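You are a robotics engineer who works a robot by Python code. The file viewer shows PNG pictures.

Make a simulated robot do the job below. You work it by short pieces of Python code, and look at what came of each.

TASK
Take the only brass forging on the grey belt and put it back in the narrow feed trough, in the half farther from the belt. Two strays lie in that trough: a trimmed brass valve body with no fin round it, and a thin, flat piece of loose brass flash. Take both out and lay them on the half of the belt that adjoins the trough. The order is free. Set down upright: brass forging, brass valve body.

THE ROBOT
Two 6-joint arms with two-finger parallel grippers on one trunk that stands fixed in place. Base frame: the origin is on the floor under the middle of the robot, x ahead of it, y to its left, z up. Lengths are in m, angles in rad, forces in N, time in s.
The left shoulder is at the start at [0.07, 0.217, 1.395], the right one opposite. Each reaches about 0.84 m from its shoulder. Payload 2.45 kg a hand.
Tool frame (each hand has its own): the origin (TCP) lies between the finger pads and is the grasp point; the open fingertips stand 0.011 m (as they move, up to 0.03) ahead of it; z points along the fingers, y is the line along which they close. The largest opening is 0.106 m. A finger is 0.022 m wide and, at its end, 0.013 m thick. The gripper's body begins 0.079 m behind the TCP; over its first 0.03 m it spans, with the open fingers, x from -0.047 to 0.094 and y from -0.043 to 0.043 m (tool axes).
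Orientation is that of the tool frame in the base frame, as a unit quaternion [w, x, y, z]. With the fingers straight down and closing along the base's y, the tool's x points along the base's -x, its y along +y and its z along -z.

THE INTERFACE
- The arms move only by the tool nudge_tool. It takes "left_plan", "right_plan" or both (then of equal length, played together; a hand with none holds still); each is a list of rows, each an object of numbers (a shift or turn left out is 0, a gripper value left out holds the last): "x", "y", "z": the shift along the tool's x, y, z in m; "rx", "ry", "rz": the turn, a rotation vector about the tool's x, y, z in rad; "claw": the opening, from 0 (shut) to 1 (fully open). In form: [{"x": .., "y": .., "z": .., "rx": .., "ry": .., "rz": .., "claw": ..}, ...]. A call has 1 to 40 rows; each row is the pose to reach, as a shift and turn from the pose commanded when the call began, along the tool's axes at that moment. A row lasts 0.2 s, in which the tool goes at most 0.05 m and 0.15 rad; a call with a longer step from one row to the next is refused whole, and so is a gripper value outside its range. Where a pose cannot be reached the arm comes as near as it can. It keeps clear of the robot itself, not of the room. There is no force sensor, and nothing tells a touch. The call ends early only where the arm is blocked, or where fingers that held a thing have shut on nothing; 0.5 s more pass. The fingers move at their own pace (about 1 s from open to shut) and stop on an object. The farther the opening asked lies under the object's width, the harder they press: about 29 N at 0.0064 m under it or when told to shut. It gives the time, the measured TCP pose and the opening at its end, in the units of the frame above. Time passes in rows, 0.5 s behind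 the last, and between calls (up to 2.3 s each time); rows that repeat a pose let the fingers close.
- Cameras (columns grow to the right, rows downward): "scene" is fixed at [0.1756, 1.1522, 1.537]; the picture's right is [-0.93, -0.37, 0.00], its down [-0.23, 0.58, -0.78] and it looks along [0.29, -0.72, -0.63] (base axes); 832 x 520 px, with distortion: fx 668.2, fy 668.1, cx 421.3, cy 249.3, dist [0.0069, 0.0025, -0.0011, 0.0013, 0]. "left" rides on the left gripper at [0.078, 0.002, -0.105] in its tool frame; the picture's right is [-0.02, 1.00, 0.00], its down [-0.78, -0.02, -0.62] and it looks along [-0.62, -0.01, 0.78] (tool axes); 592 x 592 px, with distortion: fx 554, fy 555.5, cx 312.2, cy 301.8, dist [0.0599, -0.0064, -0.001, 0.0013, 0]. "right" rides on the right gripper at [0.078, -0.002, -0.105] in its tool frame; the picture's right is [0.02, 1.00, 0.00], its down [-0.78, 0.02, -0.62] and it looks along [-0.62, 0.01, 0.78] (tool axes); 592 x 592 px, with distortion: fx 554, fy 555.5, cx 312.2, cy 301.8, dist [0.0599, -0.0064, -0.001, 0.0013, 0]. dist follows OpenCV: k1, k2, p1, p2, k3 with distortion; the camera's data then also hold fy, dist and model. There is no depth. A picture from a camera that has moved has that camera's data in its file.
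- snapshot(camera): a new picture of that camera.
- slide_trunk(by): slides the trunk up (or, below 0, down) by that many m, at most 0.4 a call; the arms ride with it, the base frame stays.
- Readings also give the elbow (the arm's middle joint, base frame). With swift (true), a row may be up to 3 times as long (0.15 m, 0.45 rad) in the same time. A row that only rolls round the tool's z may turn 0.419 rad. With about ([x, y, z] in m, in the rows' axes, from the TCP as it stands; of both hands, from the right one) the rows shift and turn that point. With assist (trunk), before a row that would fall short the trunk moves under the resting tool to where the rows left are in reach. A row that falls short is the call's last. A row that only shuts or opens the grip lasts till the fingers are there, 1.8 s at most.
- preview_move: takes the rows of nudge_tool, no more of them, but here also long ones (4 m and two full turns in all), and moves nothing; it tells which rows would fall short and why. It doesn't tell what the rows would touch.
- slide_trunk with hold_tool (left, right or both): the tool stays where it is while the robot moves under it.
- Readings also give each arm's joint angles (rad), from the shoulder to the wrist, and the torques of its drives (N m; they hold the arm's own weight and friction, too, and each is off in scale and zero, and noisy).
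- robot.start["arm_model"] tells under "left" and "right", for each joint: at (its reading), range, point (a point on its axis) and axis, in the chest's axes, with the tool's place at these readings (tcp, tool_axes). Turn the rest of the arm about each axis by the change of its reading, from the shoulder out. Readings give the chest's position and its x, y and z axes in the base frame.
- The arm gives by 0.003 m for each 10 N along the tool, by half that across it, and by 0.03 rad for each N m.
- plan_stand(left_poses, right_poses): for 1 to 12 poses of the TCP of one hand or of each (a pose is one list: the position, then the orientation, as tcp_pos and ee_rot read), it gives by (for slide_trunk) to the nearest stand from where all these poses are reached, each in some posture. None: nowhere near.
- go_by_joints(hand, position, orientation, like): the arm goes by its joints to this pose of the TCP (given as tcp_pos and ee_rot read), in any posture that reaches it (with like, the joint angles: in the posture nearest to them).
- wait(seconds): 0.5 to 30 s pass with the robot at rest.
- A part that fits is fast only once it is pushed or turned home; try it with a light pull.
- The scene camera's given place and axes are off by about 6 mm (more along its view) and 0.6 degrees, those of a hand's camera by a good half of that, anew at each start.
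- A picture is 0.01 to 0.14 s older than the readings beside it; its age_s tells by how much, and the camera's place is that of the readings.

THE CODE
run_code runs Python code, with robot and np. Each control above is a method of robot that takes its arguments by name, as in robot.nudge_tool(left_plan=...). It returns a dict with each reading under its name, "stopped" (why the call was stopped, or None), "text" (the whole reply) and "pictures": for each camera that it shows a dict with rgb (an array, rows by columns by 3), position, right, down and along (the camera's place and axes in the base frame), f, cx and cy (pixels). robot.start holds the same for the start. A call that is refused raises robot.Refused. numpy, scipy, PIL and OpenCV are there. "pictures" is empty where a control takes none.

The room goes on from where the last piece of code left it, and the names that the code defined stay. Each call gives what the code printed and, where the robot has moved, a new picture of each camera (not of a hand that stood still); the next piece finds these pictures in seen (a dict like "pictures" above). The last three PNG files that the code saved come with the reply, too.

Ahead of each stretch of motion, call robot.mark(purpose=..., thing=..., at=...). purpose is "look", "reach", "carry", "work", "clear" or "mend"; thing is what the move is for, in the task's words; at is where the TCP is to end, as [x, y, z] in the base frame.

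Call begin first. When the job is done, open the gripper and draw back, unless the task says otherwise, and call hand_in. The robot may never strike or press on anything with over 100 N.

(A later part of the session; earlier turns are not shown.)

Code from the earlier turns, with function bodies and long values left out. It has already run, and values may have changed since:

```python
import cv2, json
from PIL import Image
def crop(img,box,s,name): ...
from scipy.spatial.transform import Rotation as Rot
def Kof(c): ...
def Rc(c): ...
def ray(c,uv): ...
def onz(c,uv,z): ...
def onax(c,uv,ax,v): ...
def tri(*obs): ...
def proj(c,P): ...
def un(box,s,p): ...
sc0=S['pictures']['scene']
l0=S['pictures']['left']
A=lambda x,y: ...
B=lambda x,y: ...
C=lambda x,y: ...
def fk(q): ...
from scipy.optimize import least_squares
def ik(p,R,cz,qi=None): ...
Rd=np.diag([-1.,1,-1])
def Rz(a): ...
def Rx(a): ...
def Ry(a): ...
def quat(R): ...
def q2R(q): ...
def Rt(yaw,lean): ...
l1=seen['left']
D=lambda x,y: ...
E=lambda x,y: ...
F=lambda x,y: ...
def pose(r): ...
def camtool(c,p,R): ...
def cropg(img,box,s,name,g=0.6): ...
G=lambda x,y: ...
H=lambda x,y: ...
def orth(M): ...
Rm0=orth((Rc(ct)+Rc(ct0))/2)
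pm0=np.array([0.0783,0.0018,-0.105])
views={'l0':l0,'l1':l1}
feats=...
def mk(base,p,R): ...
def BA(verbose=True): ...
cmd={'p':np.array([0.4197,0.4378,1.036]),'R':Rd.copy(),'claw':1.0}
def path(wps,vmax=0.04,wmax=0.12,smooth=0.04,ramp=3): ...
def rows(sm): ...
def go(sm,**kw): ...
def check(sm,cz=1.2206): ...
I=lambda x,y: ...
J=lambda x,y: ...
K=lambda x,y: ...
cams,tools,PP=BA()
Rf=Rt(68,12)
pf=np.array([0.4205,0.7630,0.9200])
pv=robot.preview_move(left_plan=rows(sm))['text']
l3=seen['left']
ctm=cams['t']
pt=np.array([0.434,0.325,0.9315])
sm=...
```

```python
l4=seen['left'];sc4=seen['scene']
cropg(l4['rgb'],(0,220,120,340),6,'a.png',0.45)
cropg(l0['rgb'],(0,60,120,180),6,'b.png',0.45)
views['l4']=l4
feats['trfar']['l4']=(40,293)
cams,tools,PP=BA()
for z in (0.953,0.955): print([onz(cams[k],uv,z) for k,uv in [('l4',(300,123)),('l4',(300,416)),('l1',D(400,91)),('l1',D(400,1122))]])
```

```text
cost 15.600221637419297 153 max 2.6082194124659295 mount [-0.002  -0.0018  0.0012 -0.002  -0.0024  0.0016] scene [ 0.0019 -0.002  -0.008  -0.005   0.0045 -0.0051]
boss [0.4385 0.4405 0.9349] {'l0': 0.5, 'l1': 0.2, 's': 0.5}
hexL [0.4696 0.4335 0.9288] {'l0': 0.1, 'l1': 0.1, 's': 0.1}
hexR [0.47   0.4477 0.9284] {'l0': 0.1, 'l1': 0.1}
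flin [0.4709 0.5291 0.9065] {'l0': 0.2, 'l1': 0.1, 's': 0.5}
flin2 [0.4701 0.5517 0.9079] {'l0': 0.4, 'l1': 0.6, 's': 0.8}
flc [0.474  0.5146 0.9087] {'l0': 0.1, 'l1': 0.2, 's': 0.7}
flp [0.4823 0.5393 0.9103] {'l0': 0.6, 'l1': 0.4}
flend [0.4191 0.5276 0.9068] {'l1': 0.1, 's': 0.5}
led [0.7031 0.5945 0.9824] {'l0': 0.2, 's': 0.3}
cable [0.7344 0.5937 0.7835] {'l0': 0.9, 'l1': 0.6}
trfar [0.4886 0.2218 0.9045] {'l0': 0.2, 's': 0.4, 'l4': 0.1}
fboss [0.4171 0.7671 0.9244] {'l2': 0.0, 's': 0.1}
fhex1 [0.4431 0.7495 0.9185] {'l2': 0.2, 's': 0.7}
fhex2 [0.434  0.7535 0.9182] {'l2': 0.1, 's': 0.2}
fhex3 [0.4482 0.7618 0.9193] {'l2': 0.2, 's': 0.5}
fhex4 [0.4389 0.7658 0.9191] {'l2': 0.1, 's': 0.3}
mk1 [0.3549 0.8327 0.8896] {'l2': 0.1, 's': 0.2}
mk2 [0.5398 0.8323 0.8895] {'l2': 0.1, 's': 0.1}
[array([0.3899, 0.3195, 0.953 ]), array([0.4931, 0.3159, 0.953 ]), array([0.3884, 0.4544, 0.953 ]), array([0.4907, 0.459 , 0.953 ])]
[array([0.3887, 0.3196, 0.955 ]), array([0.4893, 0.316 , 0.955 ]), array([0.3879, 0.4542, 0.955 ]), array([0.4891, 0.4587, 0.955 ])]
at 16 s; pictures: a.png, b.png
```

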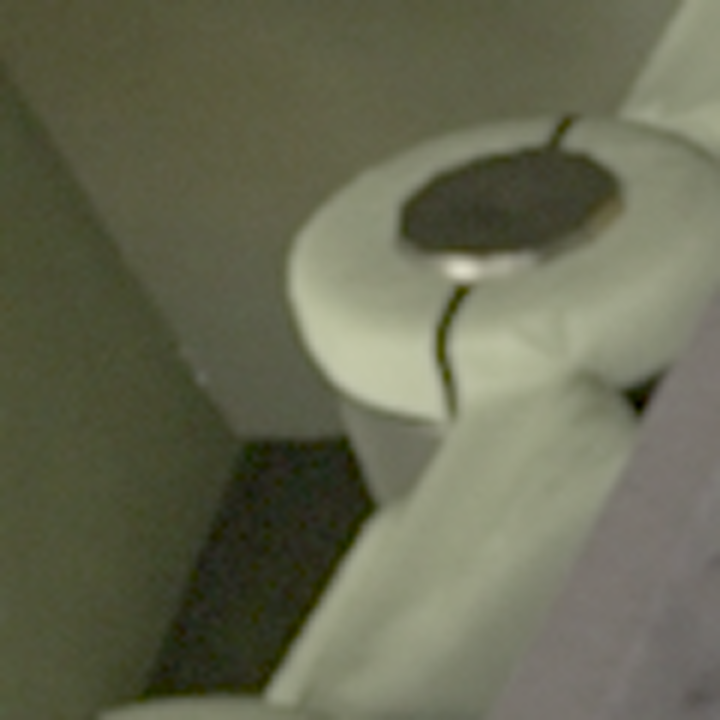

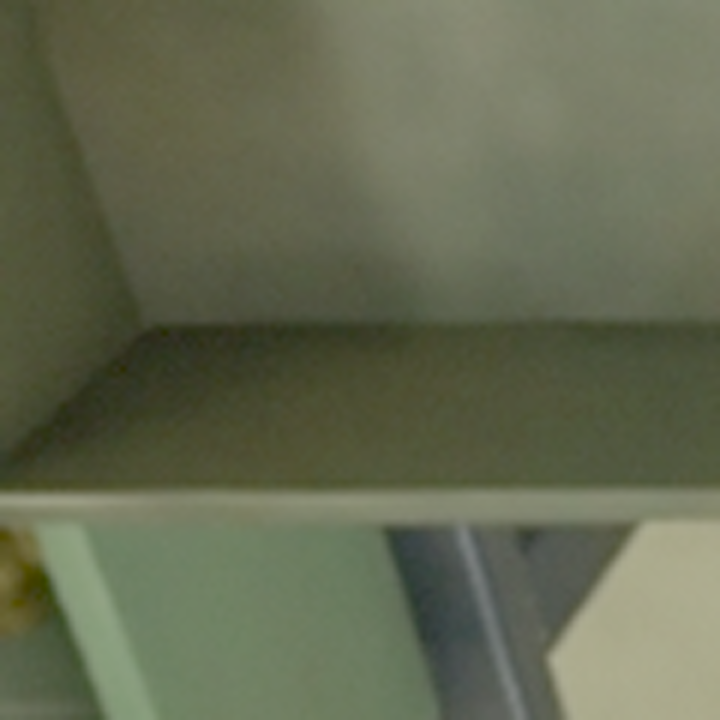

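```python
for a,b in [(6,0),(8,0),(8,3),(9,4),(10,5),(10,7),(12,8)]:
    R=Rx(b)@Rt(0,a)
    o=[ik(np.array([0.4355,0.44,z]),R,1.22,np.array([.1,.9,0,2,.9,-1.8,.4])) for z in (0.94,0.97)]
    print(a,b,[(x[0][1].round(2),round(x[1],4)) for x in o])
    for p in [(0.478,0.715,0.93),(0.485,0.718,0.93),(0.49,0.722,0.93)]:
        q,e,_=ik(np.array(p),Rz(50)@R,1.22,np.array([.7,1,0,.7,.7,-1.5,.4]));print('    ',p,q.round(2),round(e,4))
for p in [(0.405,0.72,0.922),(0.405,0.725,0.922),(0.41,0.72,0.922),(0.41,0.715,0.922)]:
    q,e,_=ik(np.array(p),Rt(25,0),1.22,np.array([.7,1,0,.7,.7,-1.5,.4]));print('flash',p,q.round(2),round(e,4))
```

```text
6 0 [(np.float64(1.35), np.float64(0.0)), (np.float64(1.49), np.float64(0.0))]
     (0.478, 0.715, 0.93) [ 1.23  0.88  0.    0.19  0.26 -1.42  0.01] 0.0029
     (0.485, 0.718, 0.93) [ 1.23  0.88  0.    0.19  0.26 -1.41  0.02] 0.0075
     (0.49, 0.722, 0.93) [ 1.23  0.87  0.    0.19  0.26 -1.39  0.02] 0.0118
8 0 [(np.float64(1.57), np.float64(0.0016)), (np.float64(1.57), np.float64(0.0045))]
     (0.478, 0.715, 0.93) [ 1.06  0.9   0.    0.39  0.39 -1.48  0.06] 0.0
     (0.485, 0.718, 0.93) [ 1.23  0.88  0.    0.19  0.26 -1.39  0.02] 0.0024
     (0.49, 0.722, 0.93) [ 1.23  0.87  0.    0.19  0.26 -1.37  0.02] 0.0067
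8 3 [(np.float64(1.49), np.float64(0.0)), (np.float64(1.57), np.float64(0.0026))]
     (0.478, 0.715, 0.93) [ 1.07  0.88  0.    0.39  0.32 -1.49  0.07] 0.0
     (0.485, 0.718, 0.93) [ 1.23  0.86  0.    0.19  0.2  -1.39  0.04] 0.0025
     (0.49, 0.722, 0.93) [ 1.23  0.86  0.    0.19  0.19 -1.38  0.04] 0.0068
9 4 [(np.float64(1.57), np.float64(0.0013)), (np.float64(1.57), np.float64(0.0043))]
     (0.478, 0.715, 0.93) [ 0.99  0.89  0.    0.49  0.35 -1.51  0.11] 0.0
     (0.485, 0.718, 0.93) [ 1.23  0.85  0.    0.19  0.17 -1.38  0.04] 0.0
     (0.49, 0.722, 0.93) [ 1.23  0.85  0.    0.19  0.17 -1.37  0.05] 0.0043
10 5 [(np.float64(1.57), np.float64(0.0029)), (np.float64(1.57), np.float64(0.006))]
     (0.478, 0.715, 0.93) [ 0.94  0.9   0.    0.56  0.37 -1.52  0.13] 0.0
     (0.485, 0.718, 0.93) [ 1.07  0.87  0.    0.4   0.28 -1.46  0.09] 0.0
     (0.49, 0.722, 0.93) [ 1.23  0.84  0.    0.19  0.15 -1.36  0.05] 0.0019
10 7 [(np.float64(1.57), np.float64(0.0012)), (np.float64(1.57), np.float64(0.0043))]
     (0.478, 0.715, 0.93) [ 0.95  0.88  0.    0.55  0.33 -1.52  0.14] 0.0
     (0.485, 0.718, 0.93) [ 1.08  0.85  0.    0.39  0.23 -1.46  0.1 ] 0.0
     (0.49, 0.722, 0.93) [ 1.24  0.83  0.    0.19  0.11 -1.36  0.07] 0.0021
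12 8 [(np.float64(1.57), np.float64(0.005)), (np.float64(1.57), np.float64(0.0082))]
     (0.478, 0.715, 0.93) [ 0.85  0.9   0.    0.66  0.37 -1.53  0.18] 0.0
     (0.485, 0.718, 0.93) [ 0.95  0.87  0.    0.55  0.3  -1.49  0.14] 0.0
     (0.49, 0.722, 0.93) [ 1.06  0.85  0.    0.41  0.21 -1.43  0.11] 0.0
flash (0.405, 0.72, 0.922) [ 0.78  1.04  0.    0.58  0.66 -1.66 -0.38] 0.0
flash (0.405, 0.725, 0.922) [ 0.86  1.03  0.    0.5   0.6  -1.64 -0.42] 0.0
flash (0.41, 0.72, 0.922) [ 0.84  1.02  0.    0.53  0.61 -1.65 -0.39] 0.0
flash (0.41, 0.715, 0.922) [ 0.77  1.03  0.    0.6   0.67 -1.66 -0.36] 0.0
at 16 s; pictures: none, as the robot has not moved
```

```python
pt=np.array([0.4345,0.325,0.9312]);R12=Rt(0,12)
sm=path([(pt,R12,None)],vmax=0.012)
robot.mark(purpose="carry",thing="brass forging",at=pt.tolist())
rd5=go(sm)
robot.mark(purpose="clear",thing="brass forging",at=[0.436,0.325,0.975])
sm=[(pt,R12,0.9)]
cmd['claw']=0.9
sm+=path([((0.436,0.325,0.975),Rt(0,11),None)],vmax=0.025,ramp=2)
rd6=go(sm)
l6=rd6['pictures'].get('left');print(rd6['pictures'].keys())
Rv=Rt(0,6)
sm=path([((0.445,0.39,0.99),Rt(0,7),0.7),((0.441,0.4405,0.98),Rt(0,5),0.5)])
check(sm)
```

```text
stopped None | t 17.0 p [0.4332 0.3232 0.932 ] err [-0.0013 -0.0018  0.0008] rot err [-0.0002  0.0031  0.002 ] w 0.0745
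  q [0.044, 0.881, 0.0, 2.182, 0.897, -1.798, 0.475] tau [6.3, 6.77, -0.68, 5.24, -0.38, 0.39, -0.04] chest [0.0051, 0.0005, 1.2201]
stopped None | t 19.4 p [0.433  0.3233 0.9778] err [-0.003  -0.0017  0.0028] rot err [-0.0002 -0.0004  0.002 ] w 0.0956
  q [0.171, 0.904, 0.0, 2.197, 0.99, -1.922, 0.515] tau [6.39, 7.31, -0.71, 3.61, -0.11, 0.27, -0.05] chest [0.005, 0.0003, 1.2201]
dict_keys([])
[0.4391 0.3377 0.9804] 0.86 [ 0.2   0.92  0.    2.12  1.01 -1.92  0.46] 0.0 [0.13 0.45 1.05]
[0.4434 0.3632 0.9876] 0.78 [ 0.22  1.    0.    2.05  1.09 -1.89  0.42] 0.0 [0.13 0.47 1.07]
[0.4448 0.4017 0.9894] 0.65 [ 0.21  1.13  0.    1.95  1.19 -1.82  0.35] 0.0 [0.12 0.48 1.1 ]
[0.4429 0.4275 0.9844] 0.55 [ 0.16  1.22  0.    1.89  1.26 -1.74  0.3 ] 0.0 [0.11 0.5  1.13]
[0.441  0.4405 0.98  ] 0.5 [ 0.12  1.27  0.    1.86  1.3  -1.69  0.28] 0.0 [0.11 0.5  1.14]
every row is in reach
at 19 s; pictures: scene, left
```

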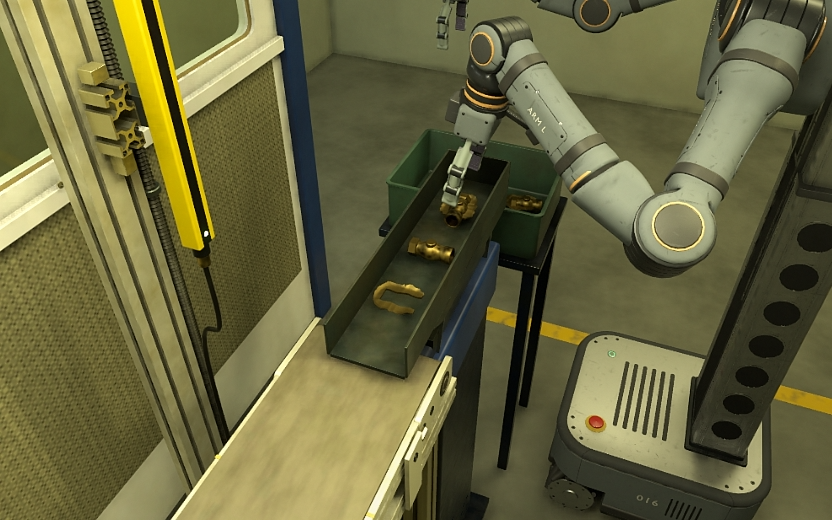

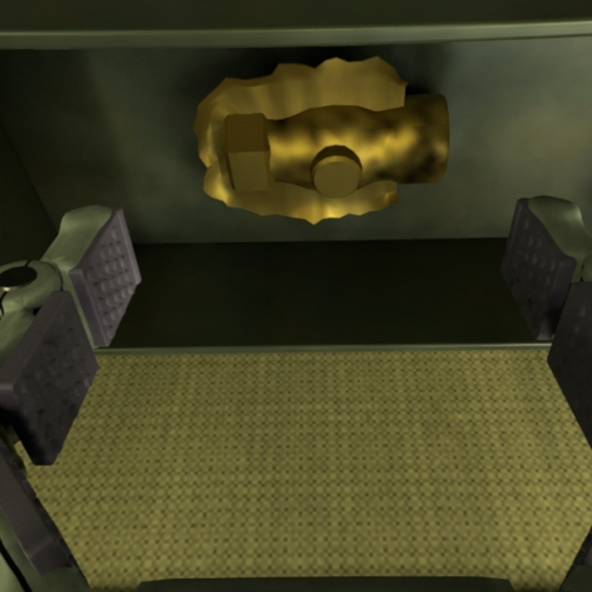

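```python
l6=seen['left'];sc6=seen['scene']
cmd['p']=cmd['p']+np.array([-0.0018,-0.0016,0.0012])
pv_=np.array([0.439,0.4405,0.9378])
sm=path([((0.445,0.39,0.988),Rt(0,7),0.66),((0.441,0.4385,0.975),Rt(0,5.5),0.52),(pv_,Rv,0.52,0.018)])
check(sm)
if 'every row' in robot.preview_move(left_plan=rows(sm))['text']:
    robot.mark(purpose="reach",thing="brass valve body",at=pv_.tolist())
    rd7=go(sm)
```

```text
[0.4373 0.3344 0.9803] 0.86 [ 0.2   0.91  0.    2.14  1.   -1.92  0.47] 0.0 [0.13 0.45 1.05]
[0.442  0.3562 0.9856] 0.78 [ 0.22  0.98  0.    2.07  1.07 -1.89  0.44] 0.0 [0.13 0.46 1.07]
[0.445  0.3888 0.988 ] 0.66 [ 0.22  1.08  0.    1.98  1.15 -1.85  0.37] 0.0 [0.13 0.48 1.09]
[0.4425 0.428  0.9812] 0.57 [ 0.13  1.26  0.    1.9   1.28 -1.69  0.31] 0.0 [0.11 0.5  1.13]
[0.4404 0.4392 0.9696] 0.52 [ 0.08  1.3   0.    1.87  1.31 -1.63  0.29] 0.0 [0.1  0.5  1.14]
[0.4394 0.4402 0.9553] 0.52 [ 0.03  1.31  0.    1.87  1.3  -1.58  0.28] 0.0 [0.1  0.5  1.14]
[0.439  0.4405 0.944 ] 0.52 [ 0.01  1.29  0.    1.86  1.28 -1.56  0.28] 0.0 [0.1  0.5  1.14]
[0.439  0.4405 0.9378] 0.52 [ 0.    1.28  0.    1.86  1.26 -1.55  0.27] 0.0 [0.1  0.5  1.13]
every row is in reach
stopped None | t 22.3 p [0.4373 0.4409 0.9371] err [-0.0017  0.0004 -0.0007] rot err [-0.0001  0.0047  0.002 ] w 0.0552
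  q [-0.073, 1.391, 0.0, 1.887, 1.344, -1.457, 0.314] tau [5.94, 10.38, -0.89, 1.85, -0.04, 0.19, 0.08] chest [0.0048, 0.0007, 1.2201]
at 22 s; pictures: scene, left
```

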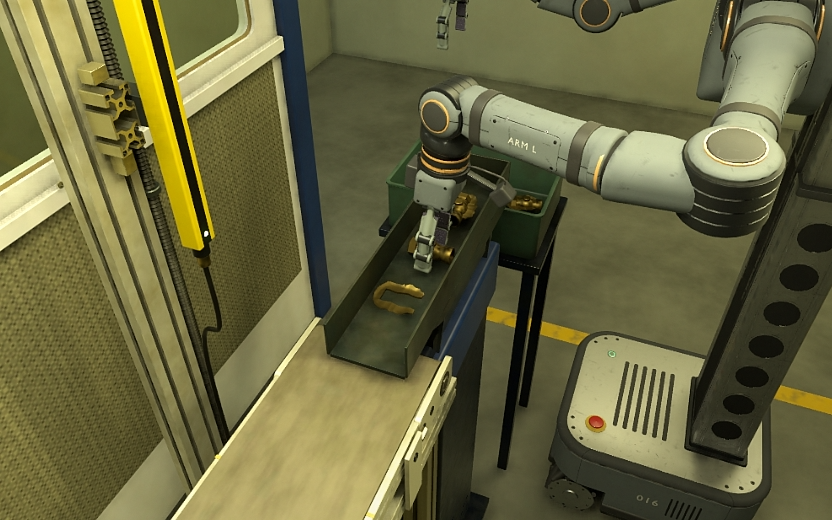

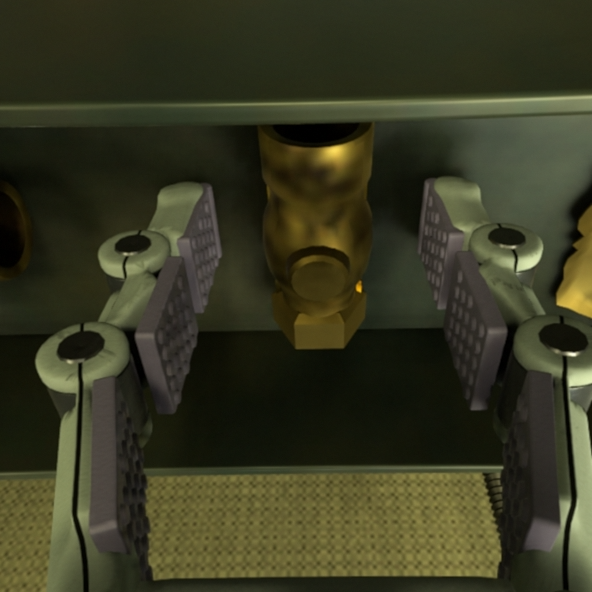

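```python
l7=seen['left'];sc7=seen['scene']
rd8=go([(pv_,Rv,0.0)])
pvb=np.array([0.474,0.714,0.9275]);Rvb=Rt(58,8)
sm=path([((0.444,0.445,0.975),Rt(2,4),None,0.025),((0.455,0.52,1.0),Rt(18,3),None),((0.47,0.66,0.995),Rt(48,6),None),((0.474,0.712,0.972),Rt(57,8),None),(pvb+[0,0,0.014],Rvb,None,0.02)])
check(sm)
cropg(l7['rgb'],(140,110,500,380),3.5,'a.png',0.6)
```

```text
stopped None | t 23.2 p [0.4376 0.4404 0.9375] err [-0.0014 -0.0001 -0.0003] rot err [-0.002   0.0047 -0.0001] w 0.0261
  q [-0.058, 1.367, 0.0, 1.881, 1.33, -1.48, 0.305] tau [6.2, 9.89, -0.95, 0.76, -0.45, 0.14, -0.02] chest [0.0038, 0.0006, 1.2196]
[0.4399 0.4407 0.947 ] 0.0 [ 0.04  1.27  0.    1.86  1.26 -1.6   0.28] 0.0 [0.1  0.5  1.13]
[0.4419 0.4424 0.9635] 0.0 [ 0.11  1.23  0.    1.84  1.25 -1.69  0.28] 0.0 [0.11 0.5  1.13]
[0.4455 0.4495 0.9804] 0.0 [ 0.2   1.18  0.    1.81  1.22 -1.79  0.3 ] 0.0 [0.12 0.49 1.12]
[0.45   0.4793 0.9934] 0.0 [ 0.26  1.19  0.    1.71  1.21 -1.82  0.32] 0.0 [0.13 0.49 1.12]
[0.4545 0.5161 0.9999] 0.0 [ 0.33  1.17  0.    1.58  1.15 -1.86  0.31] 0.0 [0.14 0.49 1.12]
[0.4582 0.5458 0.9999] 0.0 [ 0.38  1.15  0.    1.48  1.1  -1.86  0.32] 0.0 [0.14 0.49 1.12]
[0.4615 0.5748 0.9993] 0.0 [ 0.44  1.13  0.    1.38  1.03 -1.86  0.33] 0.0 [0.15 0.48 1.12]
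[0.4647 0.604  0.9983] 0.0 [ 0.52  1.09  0.    1.26  0.93 -1.85  0.33] 0.0 [0.16 0.48 1.12]
[0.4676 0.634  0.9967] 0.0 [ 0.62  1.05  0.    1.12  0.82 -1.84  0.32] 0.0 [0.18 0.47 1.12]
[0.4705 0.666  0.9942] 0.0 [ 0.76  1.01  0.    0.94  0.67 -1.8   0.29] 0.0 [0.2  0.47 1.13]
[0.4736 0.7063 0.9786] 0.0 [ 0.98  0.95  0.    0.63  0.46 -1.67  0.22] 0.0 [0.23 0.46 1.15]
[0.474  0.7132 0.9608] 0.0 [ 1.    0.93  0.    0.55  0.42 -1.6   0.23] 0.0 [0.23 0.45 1.15]
[0.474  0.7139 0.9482] 0.0 [ 1.    0.92  0.    0.52  0.42 -1.56  0.23] 0.0 [0.24 0.45 1.15]
[0.474  0.714  0.9415] 0.0 [ 0.99  0.92  0.    0.5   0.42 -1.55  0.23] 0.0 [0.24 0.45 1.15]
every row is in reach
at 23 s; pictures: scene, left, a.png
```

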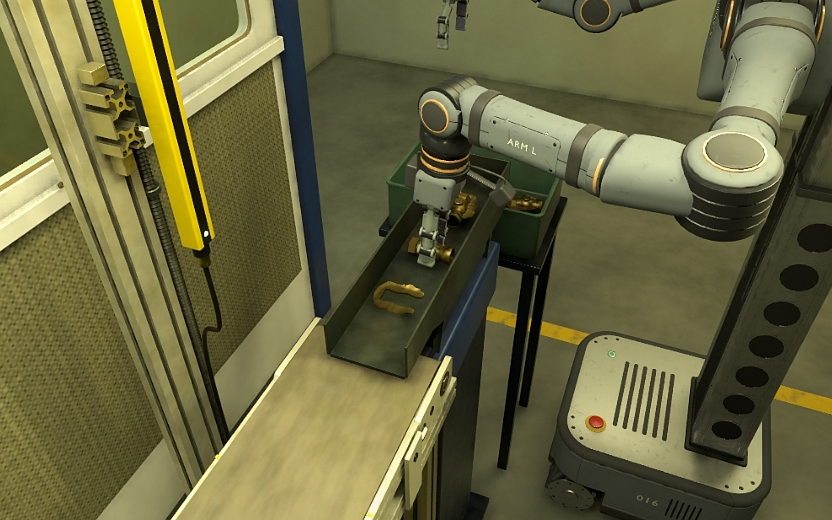

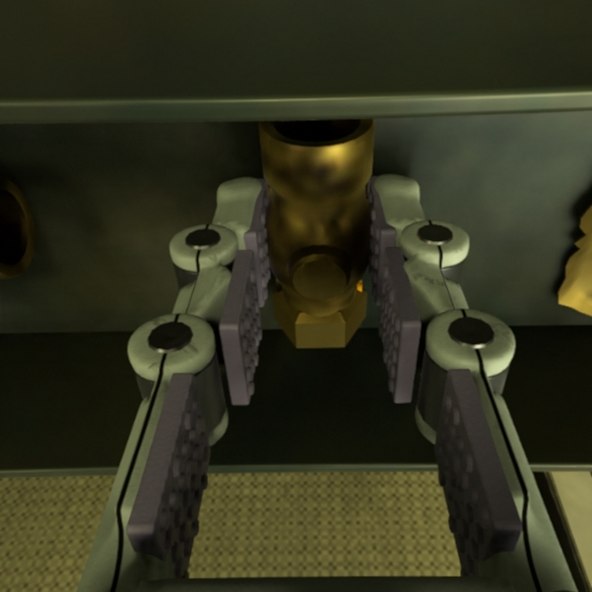

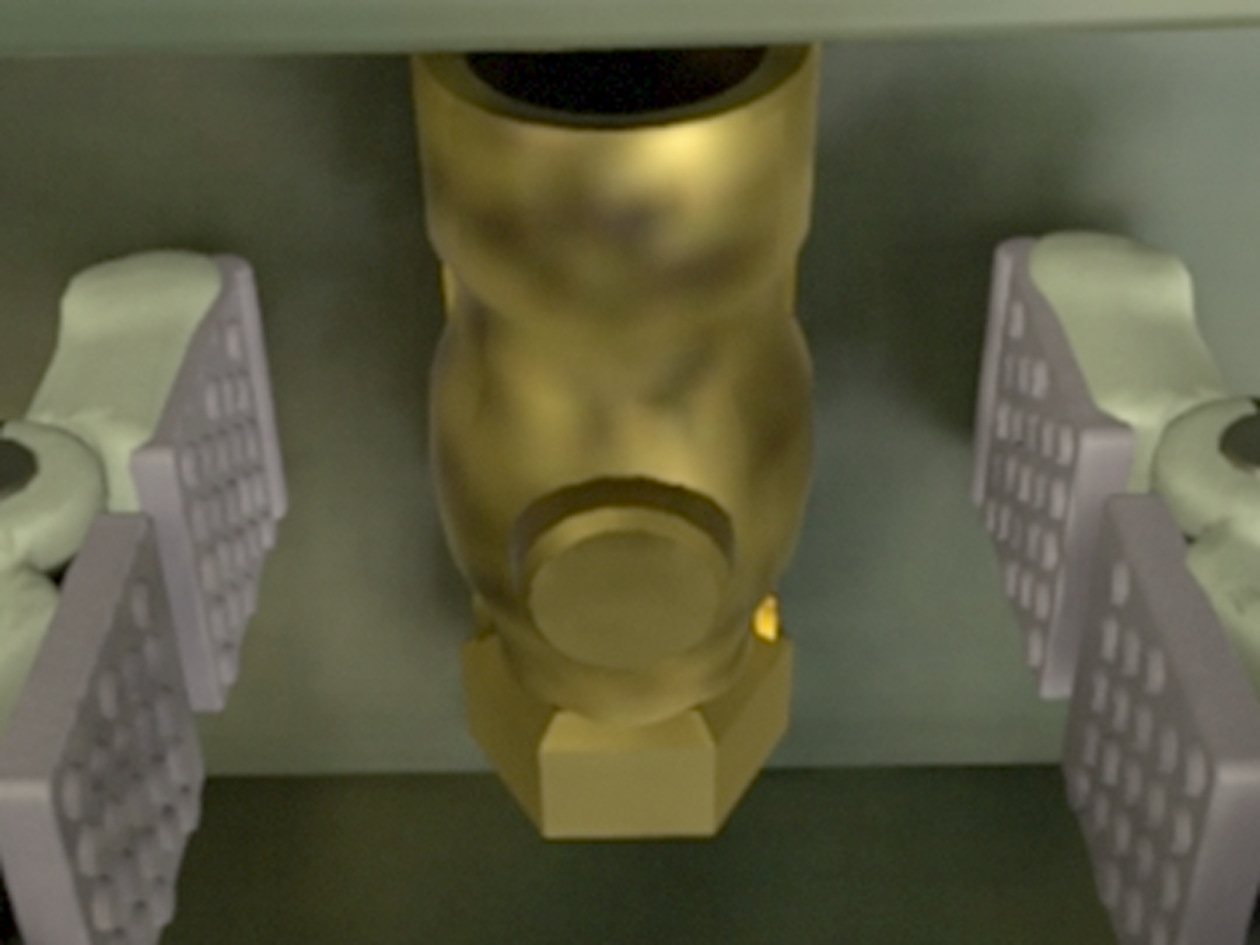

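```python
l8=seen['left'];sc8=seen['scene']
pvb=np.array([0.4765,0.715,0.9275])
sm=path([((0.444,0.445,0.975),Rt(2,4),None,0.025),((0.455,0.52,1.003),Rt(18,3),None),((0.47,0.66,1.003),Rt(48,6),None),((0.475,0.712,0.984),Rt(57,8),None),(pvb+[0,0,0.014],Rvb,None,0.022)])
t=robot.preview_move(left_plan=rows(sm))['text'];print(t)
if 'every row' in t:
    robot.mark(purpose="carry",thing="brass valve body",at=pvb.tolist())
    rd9=go(sm)
```

```text
every row is in reach
stopped None | t 27.2 p [0.4749 0.7152 0.9391] err [-0.0016  0.0002 -0.0024] rot err [ 0.003  0.004 -0.003] w 0.0261
  q [0.92, 0.941, 0.0, 0.585, 0.478, -1.573, 0.258] tau [9.35, 9.0, -0.99, 8.69, -0.01, 0.11, 0.08] chest [0.0049, 0.0024, 1.22]
at 27 s; pictures: scene, left
```

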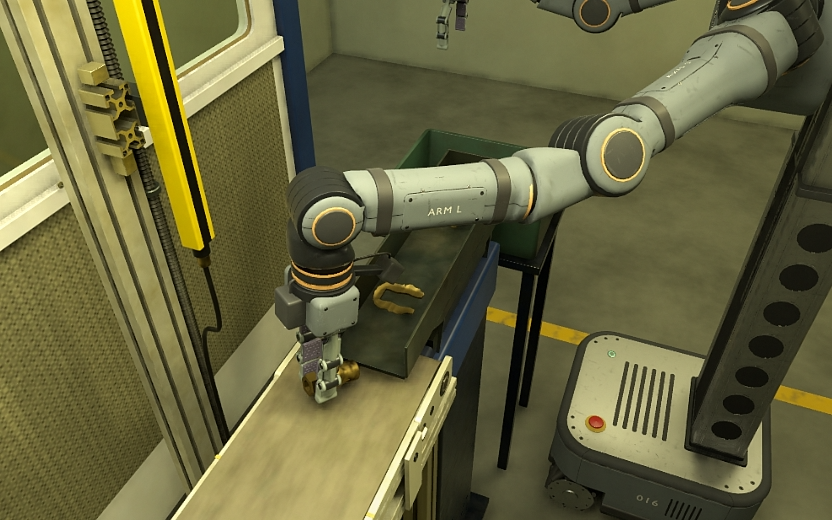

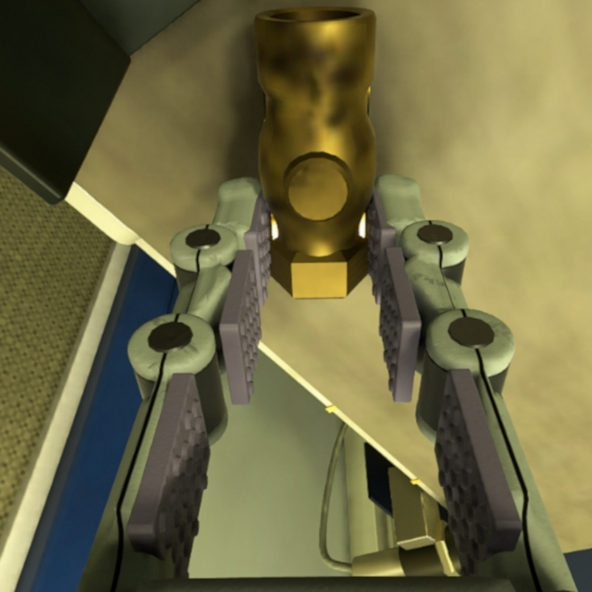

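```python
l9=seen['left'];sc9=seen['scene']
cropg(l9['rgb'],(210,0,430,320),4,'a.png',0.7)
cropg(sc9['rgb'],(280,320,400,420),9,'b.png',0.8)
cropg(l9['rgb'],(0,0,220,260),4,'c.png',0.6)
```

```text
at 27 s; pictures: a.png, b.png, c.png
```

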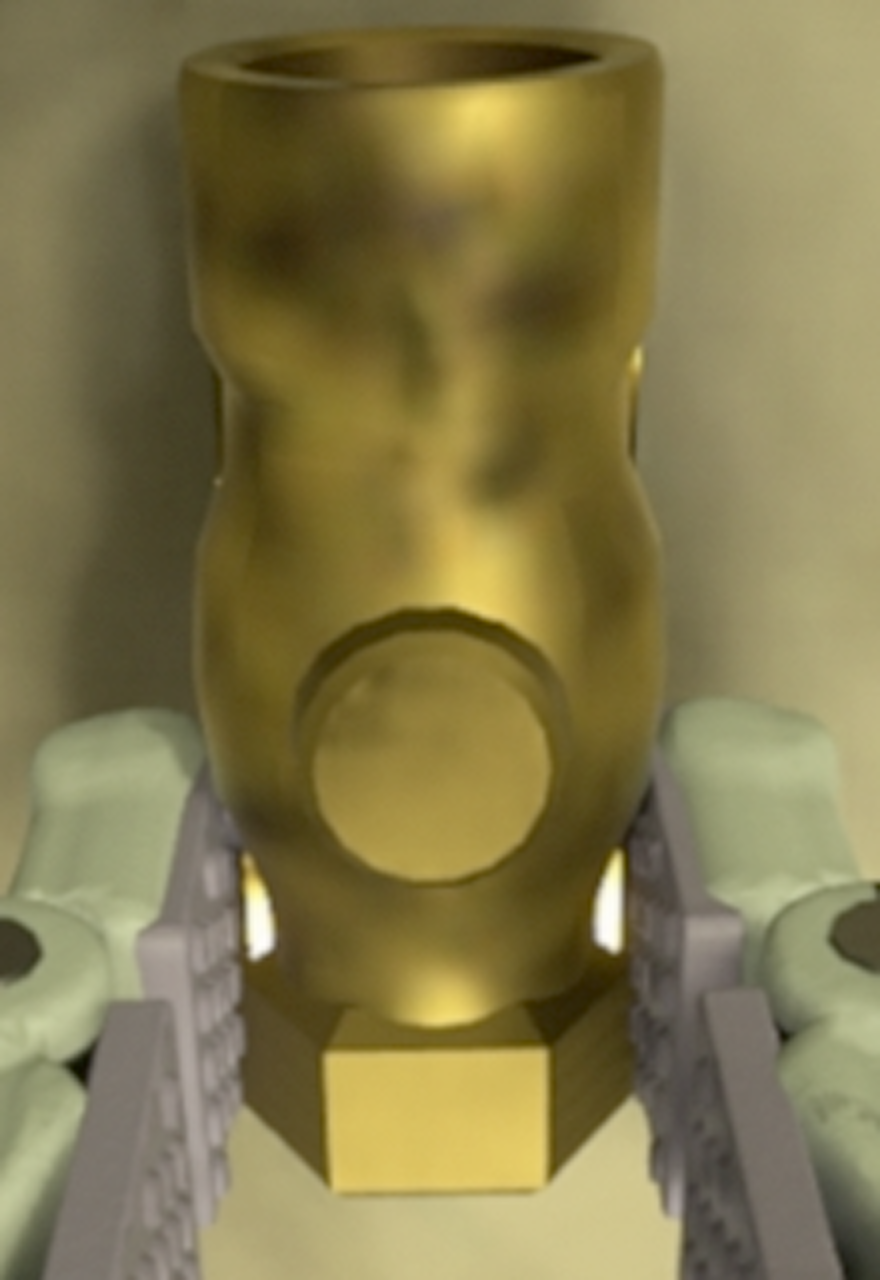

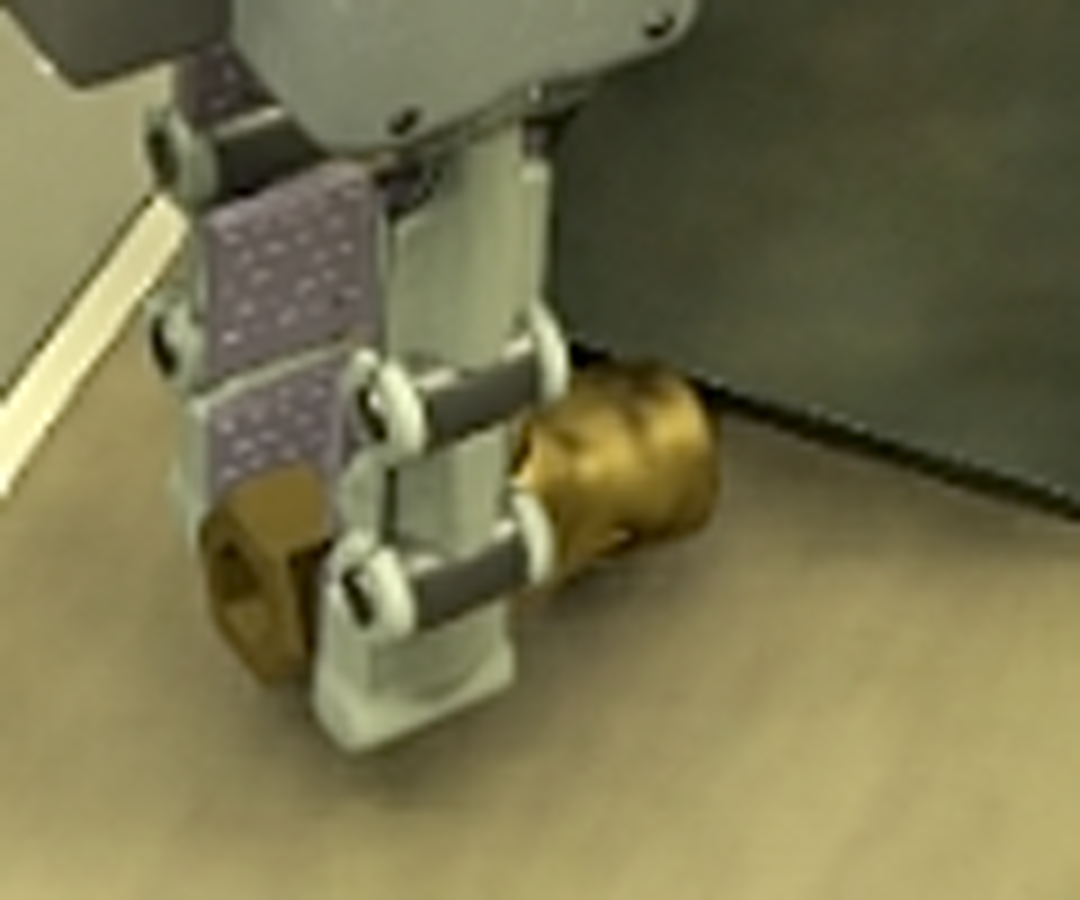

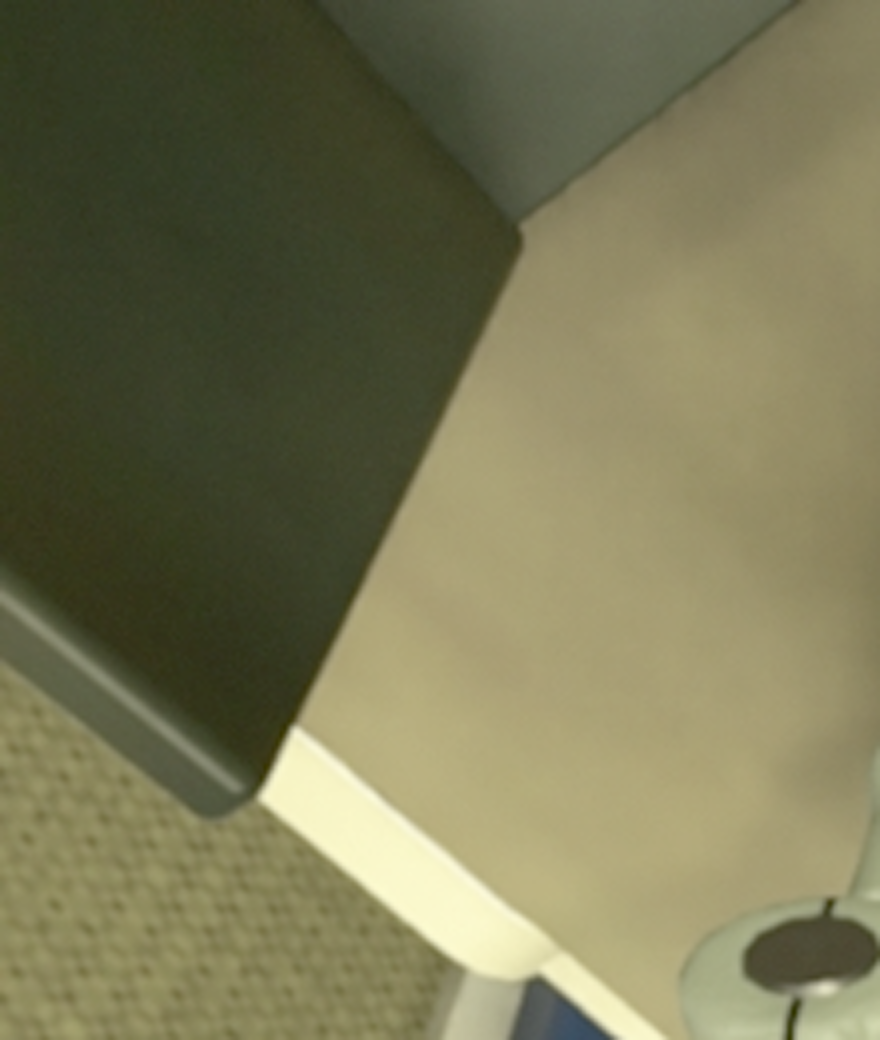

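```python
L7=lambda x,y:un((140,110),3.5,(x,y)); M=lambda x,y:un((210,0),4,(x,y)); N=lambda x,y:un((280,320),9,(x,y)); O=lambda x,y:un((0,0),4,(x,y))
views['l7']=l7;views['l9']=l9
feats['boss']['l7']=L7(626,599);feats['hexL']['l7']=L7(545,838);feats['hexR']['l7']=L7(714,835)
feats['hexL2']={'l7':L7(541,752),'l1':D(160,756),'l0':C(244,316)};feats['hexR2']={'l7':L7(714,749),'l1':D(288,755),'l0':C(329,315)}
feats['mouthtop']={'l7':L7(617,127),'l1':D(217,239)}
feats['trend']={'l9':O(516,222),'s':H(213,378)}
feats['mk2']['l9']=(331,409.5)
cams,tools,PP=BA()
names=['boss','hexL','hexR','hexL2','hexR2','mouthtop']
uv=np.array([M(433,768),M(333,1191),M(545,1188),M(326,1050),M(549,1047),M(422,88)])
X=np.array([PP[n] for n in names]);ctr=np.array([0.4385,0.4405,0.9168]);X=X-ctr
def f(x):
    R=Rot.from_euler('ZYX',x[3:],degrees=True).as_matrix()
    return np.r_[(proj(cams['l9'],X@R.T+x[:3])-uv).ravel(),(proj(cams['s'],X[[1,2]]@R.T+x[:3])-np.array([N(236,497),N(280,560)])).ravel()*0.5]
o=least_squares(f,np.r_[0.47,0.70,0.92,58,0,0],x_scale=[.001]*3+[1]*3);print(o.x,o.fun)
Rv9=Rot.from_euler('ZYX',o.x[3:],degrees=True).as_matrix()
for v in [(-.032,0,-.0125),(.032,0,-.0125),(-.032,-.013,0),(-.032,.013,0)]:print(v,Rv9@v+o.x[:3])
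p9,R9=tools['l9'];print(p9,'centre in tool',R9.T@(o.x[:3]-p9))
ctm=cams['t']
for uv_,sg in [(L7(250,259),-1),(L7(997,243),1)]: print(onax(ctm,uv_,0,0.0106))
for uv_,sg in [(L7(288,510),-1),(L7(974,500),1)]: print(onax(ctm,uv_,0,-0.0102))
for uv_ in [E(562,115),G(335,120)]: print('open',onax(ctm,uv_,0,0.0106))
```

```text
cost 19.488807490492988 193 max 2.770961354040615 mount [-0.0018 -0.0016  0.001  -0.0013 -0.0025  0.0022] scene [ 0.0014 -0.0017 -0.0073 -0.0043  0.0038 -0.0054]
boss [0.4388 0.4403 0.9339] {'l0': 0.6, 'l1': 0.5, 's': 0.4, 'l7': 0.2}
hexL [0.4697 0.4333 0.9287] {'l0': 0.2, 'l1': 0.2, 's': 0.0, 'l7': 0.1}
hexR [0.47   0.4472 0.9284] {'l0': 0.4, 'l1': 0.3, 'l7': 0.3}
flin [0.4712 0.5289 0.9062] {'l0': 0.2, 'l1': 0.1, 's': 0.5}
flin2 [0.4704 0.5515 0.9076] {'l0': 0.4, 'l1': 0.6, 's': 0.8}
flc [0.4743 0.5144 0.9083] {'l0': 0.1, 'l1': 0.2, 's': 0.7}
flp [0.4826 0.5391 0.91  ] {'l0': 0.6, 'l1': 0.4}
flend [0.4193 0.5274 0.9064] {'l1': 0.1, 's': 0.5}
led [0.7037 0.5942 0.9822] {'l0': 0.3, 's': 0.4}
cable [0.7351 0.5932 0.7831] {'l0': 1.0, 'l1': 0.7}
trfar [0.4888 0.2212 0.9042] {'l0': 0.3, 's': 0.5, 'l4': 0.1}
fboss [0.4175 0.7669 0.9237] {'l2': 0.0, 's': 0.1}
fhex1 [0.4436 0.7493 0.9178] {'l2': 0.2, 's': 0.7}
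fhex2 [0.4345 0.7534 0.9175] {'l2': 0.1, 's': 0.2}
fhex3 [0.4487 0.7616 0.9186] {'l2': 0.2, 's': 0.5}
fhex4 [0.4394 0.7656 0.9184] {'l2': 0.1, 's': 0.3}
mk1 [0.3552 0.8327 0.8888] {'l2': 0.1, 's': 0.2}
mk2 [0.5408 0.8322 0.8886] {'l2': 0.2, 's': 0.1, 'l9': 0.2}
hexL2 [0.4592 0.4334 0.929 ] {'l7': 0.0, 'l1': 0.1, 'l0': 0.3}
hexR2 [0.4595 0.4471 0.9287] {'l7': 0.5, 'l1': 0.4, 'l0': 0.6}
mouthtop [0.4064 0.4403 0.9286] {'l7': 0.2, 'l1': 0.5}
trend [0.4892 0.6622 0.9024] {'l9': 0.0, 's': 0.0}
[  0.4651   0.7039   0.9127  57.6231 -13.4941  -0.11  ] [ 0.1132 -0.0775 -0.2629 -0.1808  0.4001 -0.0581  0.4437  0.0579 -0.6477
  0.222  -0.0405  0.0444  0.0162 -0.402   0.3706  0.0627]
(-0.032, 0, -0.0125) [0.45   0.6801 0.8931]
(0.032, 0, -0.0125) [0.4834 0.7327 0.908 ]
(-0.032, -0.013, 0) [0.4594 0.6707 0.9053]
(-0.032, 0.013, 0) [0.4375 0.6846 0.9052]
[0.4728 0.7156 0.9392] centre in tool [0.0175 0.0002 0.0243]
[ 0.0106 -0.0278  0.0286]
[0.0106 0.0277 0.0285]
[-0.0102 -0.0273  0.0263]
[-0.0102  0.0276  0.0257]
open [ 0.0106 -0.0531  0.0114]
open [0.0106 0.0532 0.0111]
at 27 s; pictures: none, as the robot has not moved
```

```python
pvb=np.array([0.4875,0.7225,0.9288]);Rvb=Rt(58,12)
sm=path([(pvb,Rvb,None)],vmax=0.008,ramp=2)
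t=robot.preview_move(left_plan=rows(sm))['text'];print(t,len(sm))
if 'every row' in t:
    robot.mark(purpose="carry",thing="brass valve body",at=pvb.tolist())
    rd10=go(sm)
```

```text
every row is in reach 4
stopped None | t 28.4 p [0.4845 0.722  0.929 ] err [-0.003  -0.0005  0.0002] rot err [-0.0044  0.0056 -0.0029] w 0.0261
  q [0.923, 0.92, 0.0, 0.557, 0.45, -1.485, 0.264] tau [9.47, 7.74, -0.94, 7.65, -0.23, 1.0, 0.05] chest [0.0035, 0.0014, 1.2199]
at 28 s; pictures: scene, left
```

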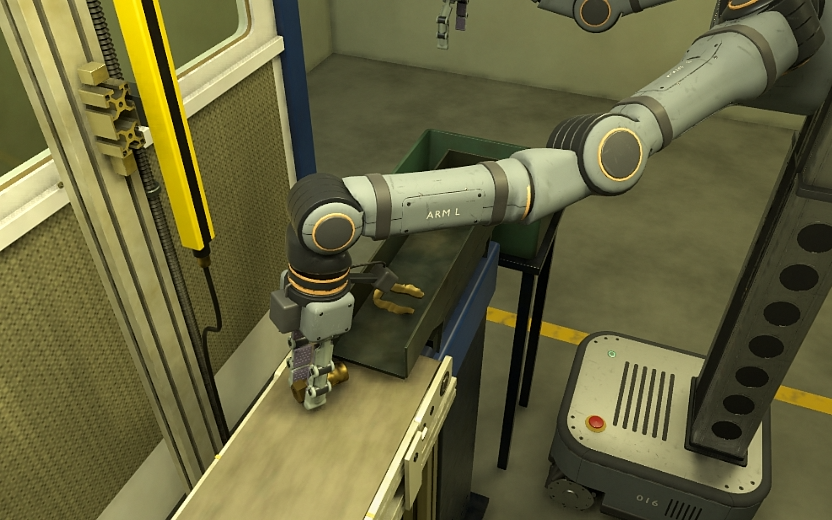

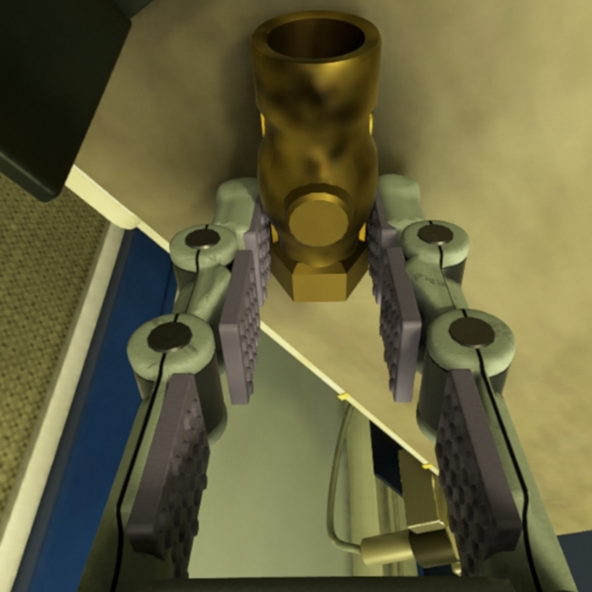

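```python
l10=seen['left'];sc10=seen['scene']
def fix(c):
    R=orth(Rc(c))@Rm0.T;p=c['position']-R@pm0
    return mk(c,p+R@cams['t']['position'],R@Rc(cams['t']))
def fitv(c,uv):
    def f(x):
        R=Rot.from_euler('ZYX',x[3:],degrees=True).as_matrix()
        return (proj(c,X@R.T+x[:3])-np.array(uv)).ravel()
    o=least_squares(f,np.r_[0.47,0.70,0.91,58,0,0],x_scale=[.001]*3+[1]*3);print(o.x,np.abs(o.fun).max());return o.x
xv=fitv(fix(l10),[(318.5,224),(294.5,301),(346,300.5),(293,274),(347.5,273.5),(316.5,63)])
cropg(l10['rgb'],(210,0,430,320),4,'a.png',0.7)
```

```text
[ 0.4764  0.7097  0.9084 57.9461 -1.7281  1.0403] 0.6894873970136359
at 28 s; pictures: a.png
```

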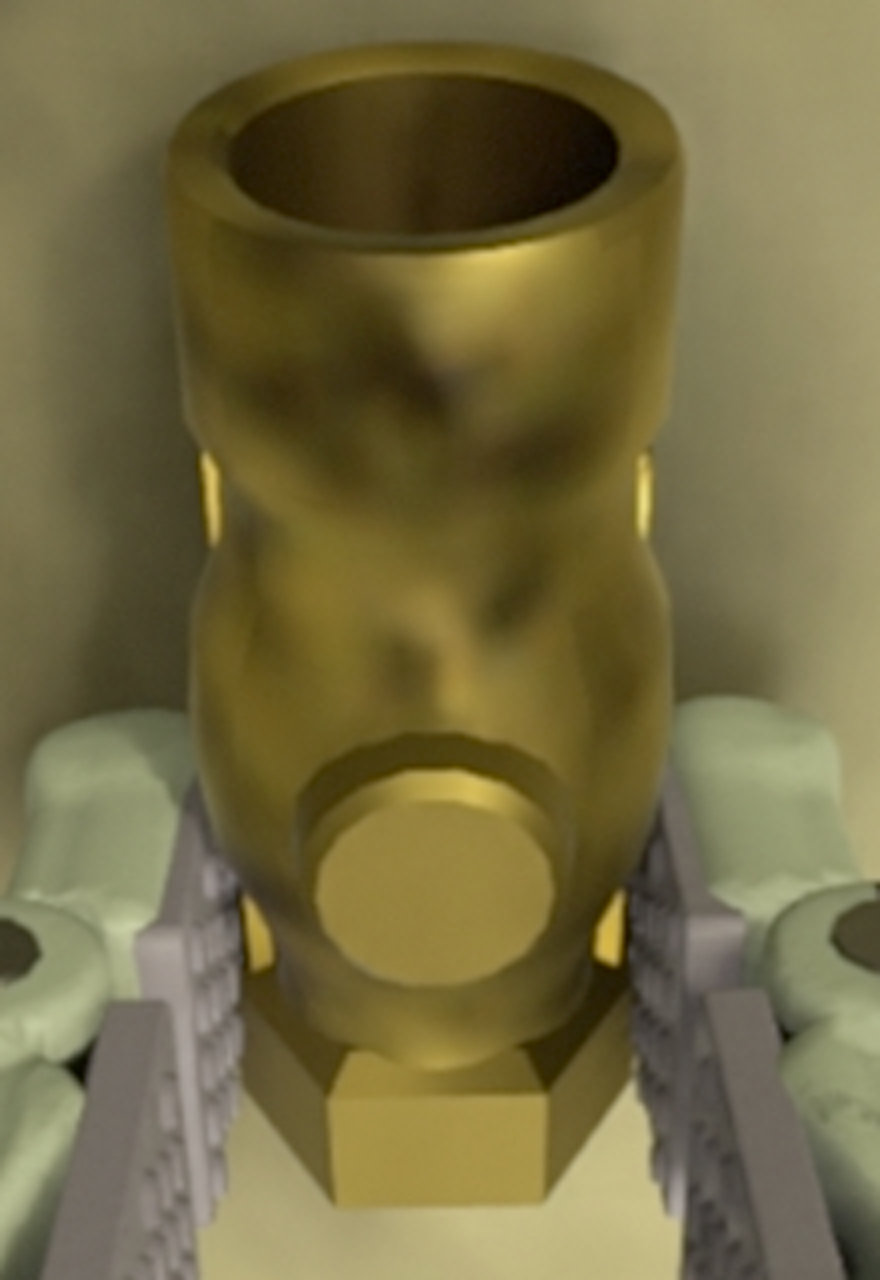

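```python
def topview(c,img,x0,x1,y0,y1,z,res=0.0002):
    xs=np.arange(x0,x1,res);ys=np.arange(y0,y1,res)
    XX,YY=np.meshgrid(xs,ys,indexing='ij')
    uv=proj(c,np.stack([XX.ravel(),YY.ravel(),np.full(XX.size,z)],1)).reshape(*XX.shape,2).astype(np.float32)
    im=cv2.remap(np.ascontiguousarray(img),uv[...,0],uv[...,1],cv2.INTER_CUBIC)
    for x in np.arange(np.ceil(x0*100)/100,x1,.01):
        k=int(round((x-x0)/res));cv2.line(im,(0,k),(im.shape[1],k),(90,140,255),1);cv2.putText(im,'%.2f'%x,(0,k-2),0,.4,(255,255,255))
    for y in np.arange(np.ceil(y0*100)/100,y1,.01):
        k=int(round((y-y0)/res));cv2.line(im,(k,0),(k,im.shape[0]),(90,140,255),1);cv2.putText(im,'%.2f'%y,(k+1,12),0,.4,(255,255,255))
    return im
ims=[topview(c,i,.40,.50,.50,.59,.908) for c,i in [(cams['l0'],l0['rgb']),(cams['l1'],l1['rgb']),(cams['s'],sc0['rgb'])]]
Image.fromarray(np.hstack(ims)).save('a.png')
```

```text
at 28 s; pictures: a.png
```

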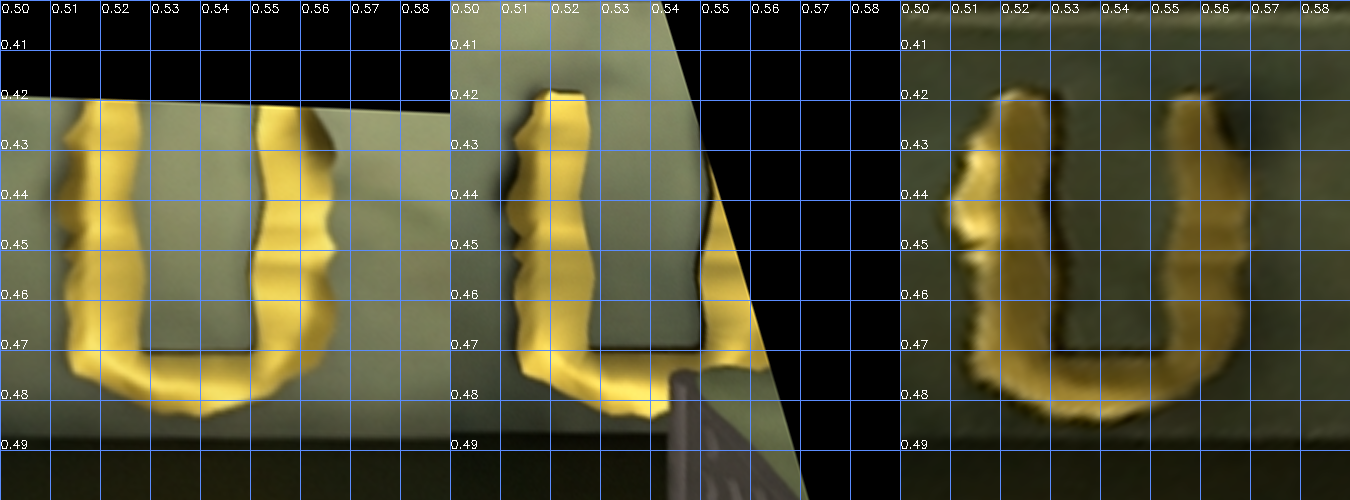

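```python
robot.mark(purpose="clear",thing="brass valve body",at=[0.479,0.712,0.99])
sm=[(pvb,Rvb,0.44)]
cmd['claw']=0.44
sm+=path([((0.479,0.712,0.99),Rt(57,10),None)],vmax=0.028,ramp=2)
rd11=go(sm)
pfl=np.array([0.4545,0.5397,0.9325])
sm=path([((0.467,0.65,1.003),Rt(38,5),0.52),((0.456,0.56,0.99),Rt(5,0),0.68),(pfl+[0,0,0.012],Rd,0.70,0.022)])
t=robot.preview_move(left_plan=rows(sm))['text'];print(t,len(sm))
if 'every row' in t and not rd11['stopped']:
    robot.mark(purpose="reach",thing="loose brass flash",at=pfl.tolist())
    rd12=go(sm)
```

```text
stopped None | t 30.5 p [0.4765 0.7136 0.9874] err [-0.0025  0.0016 -0.0026] rot err [ 0.0002  0.0015 -0.001 ] w 0.0468
  q [0.904, 0.981, 0.0, 0.737, 0.515, -1.677, 0.291] tau [9.17, 9.22, -0.94, 7.44, -0.06, 0.25, -0.03] chest [0.0049, 0.0015, 1.2203]
every row is in reach 12
stopped None | t 33.7 p [0.4532 0.5379 0.9458] err [-0.0013 -0.0018  0.0013] rot err [0.002 0.008 0.002] w 0.0725
  q [0.298, 1.094, 0.0, 1.464, 1.066, -1.822, -0.096] tau [7.29, 11.49, -1.0, 4.16, -0.04, 0.03, 0.08] chest [0.0046, 0.0012, 1.2203]
at 34 s; pictures: scene, left
```

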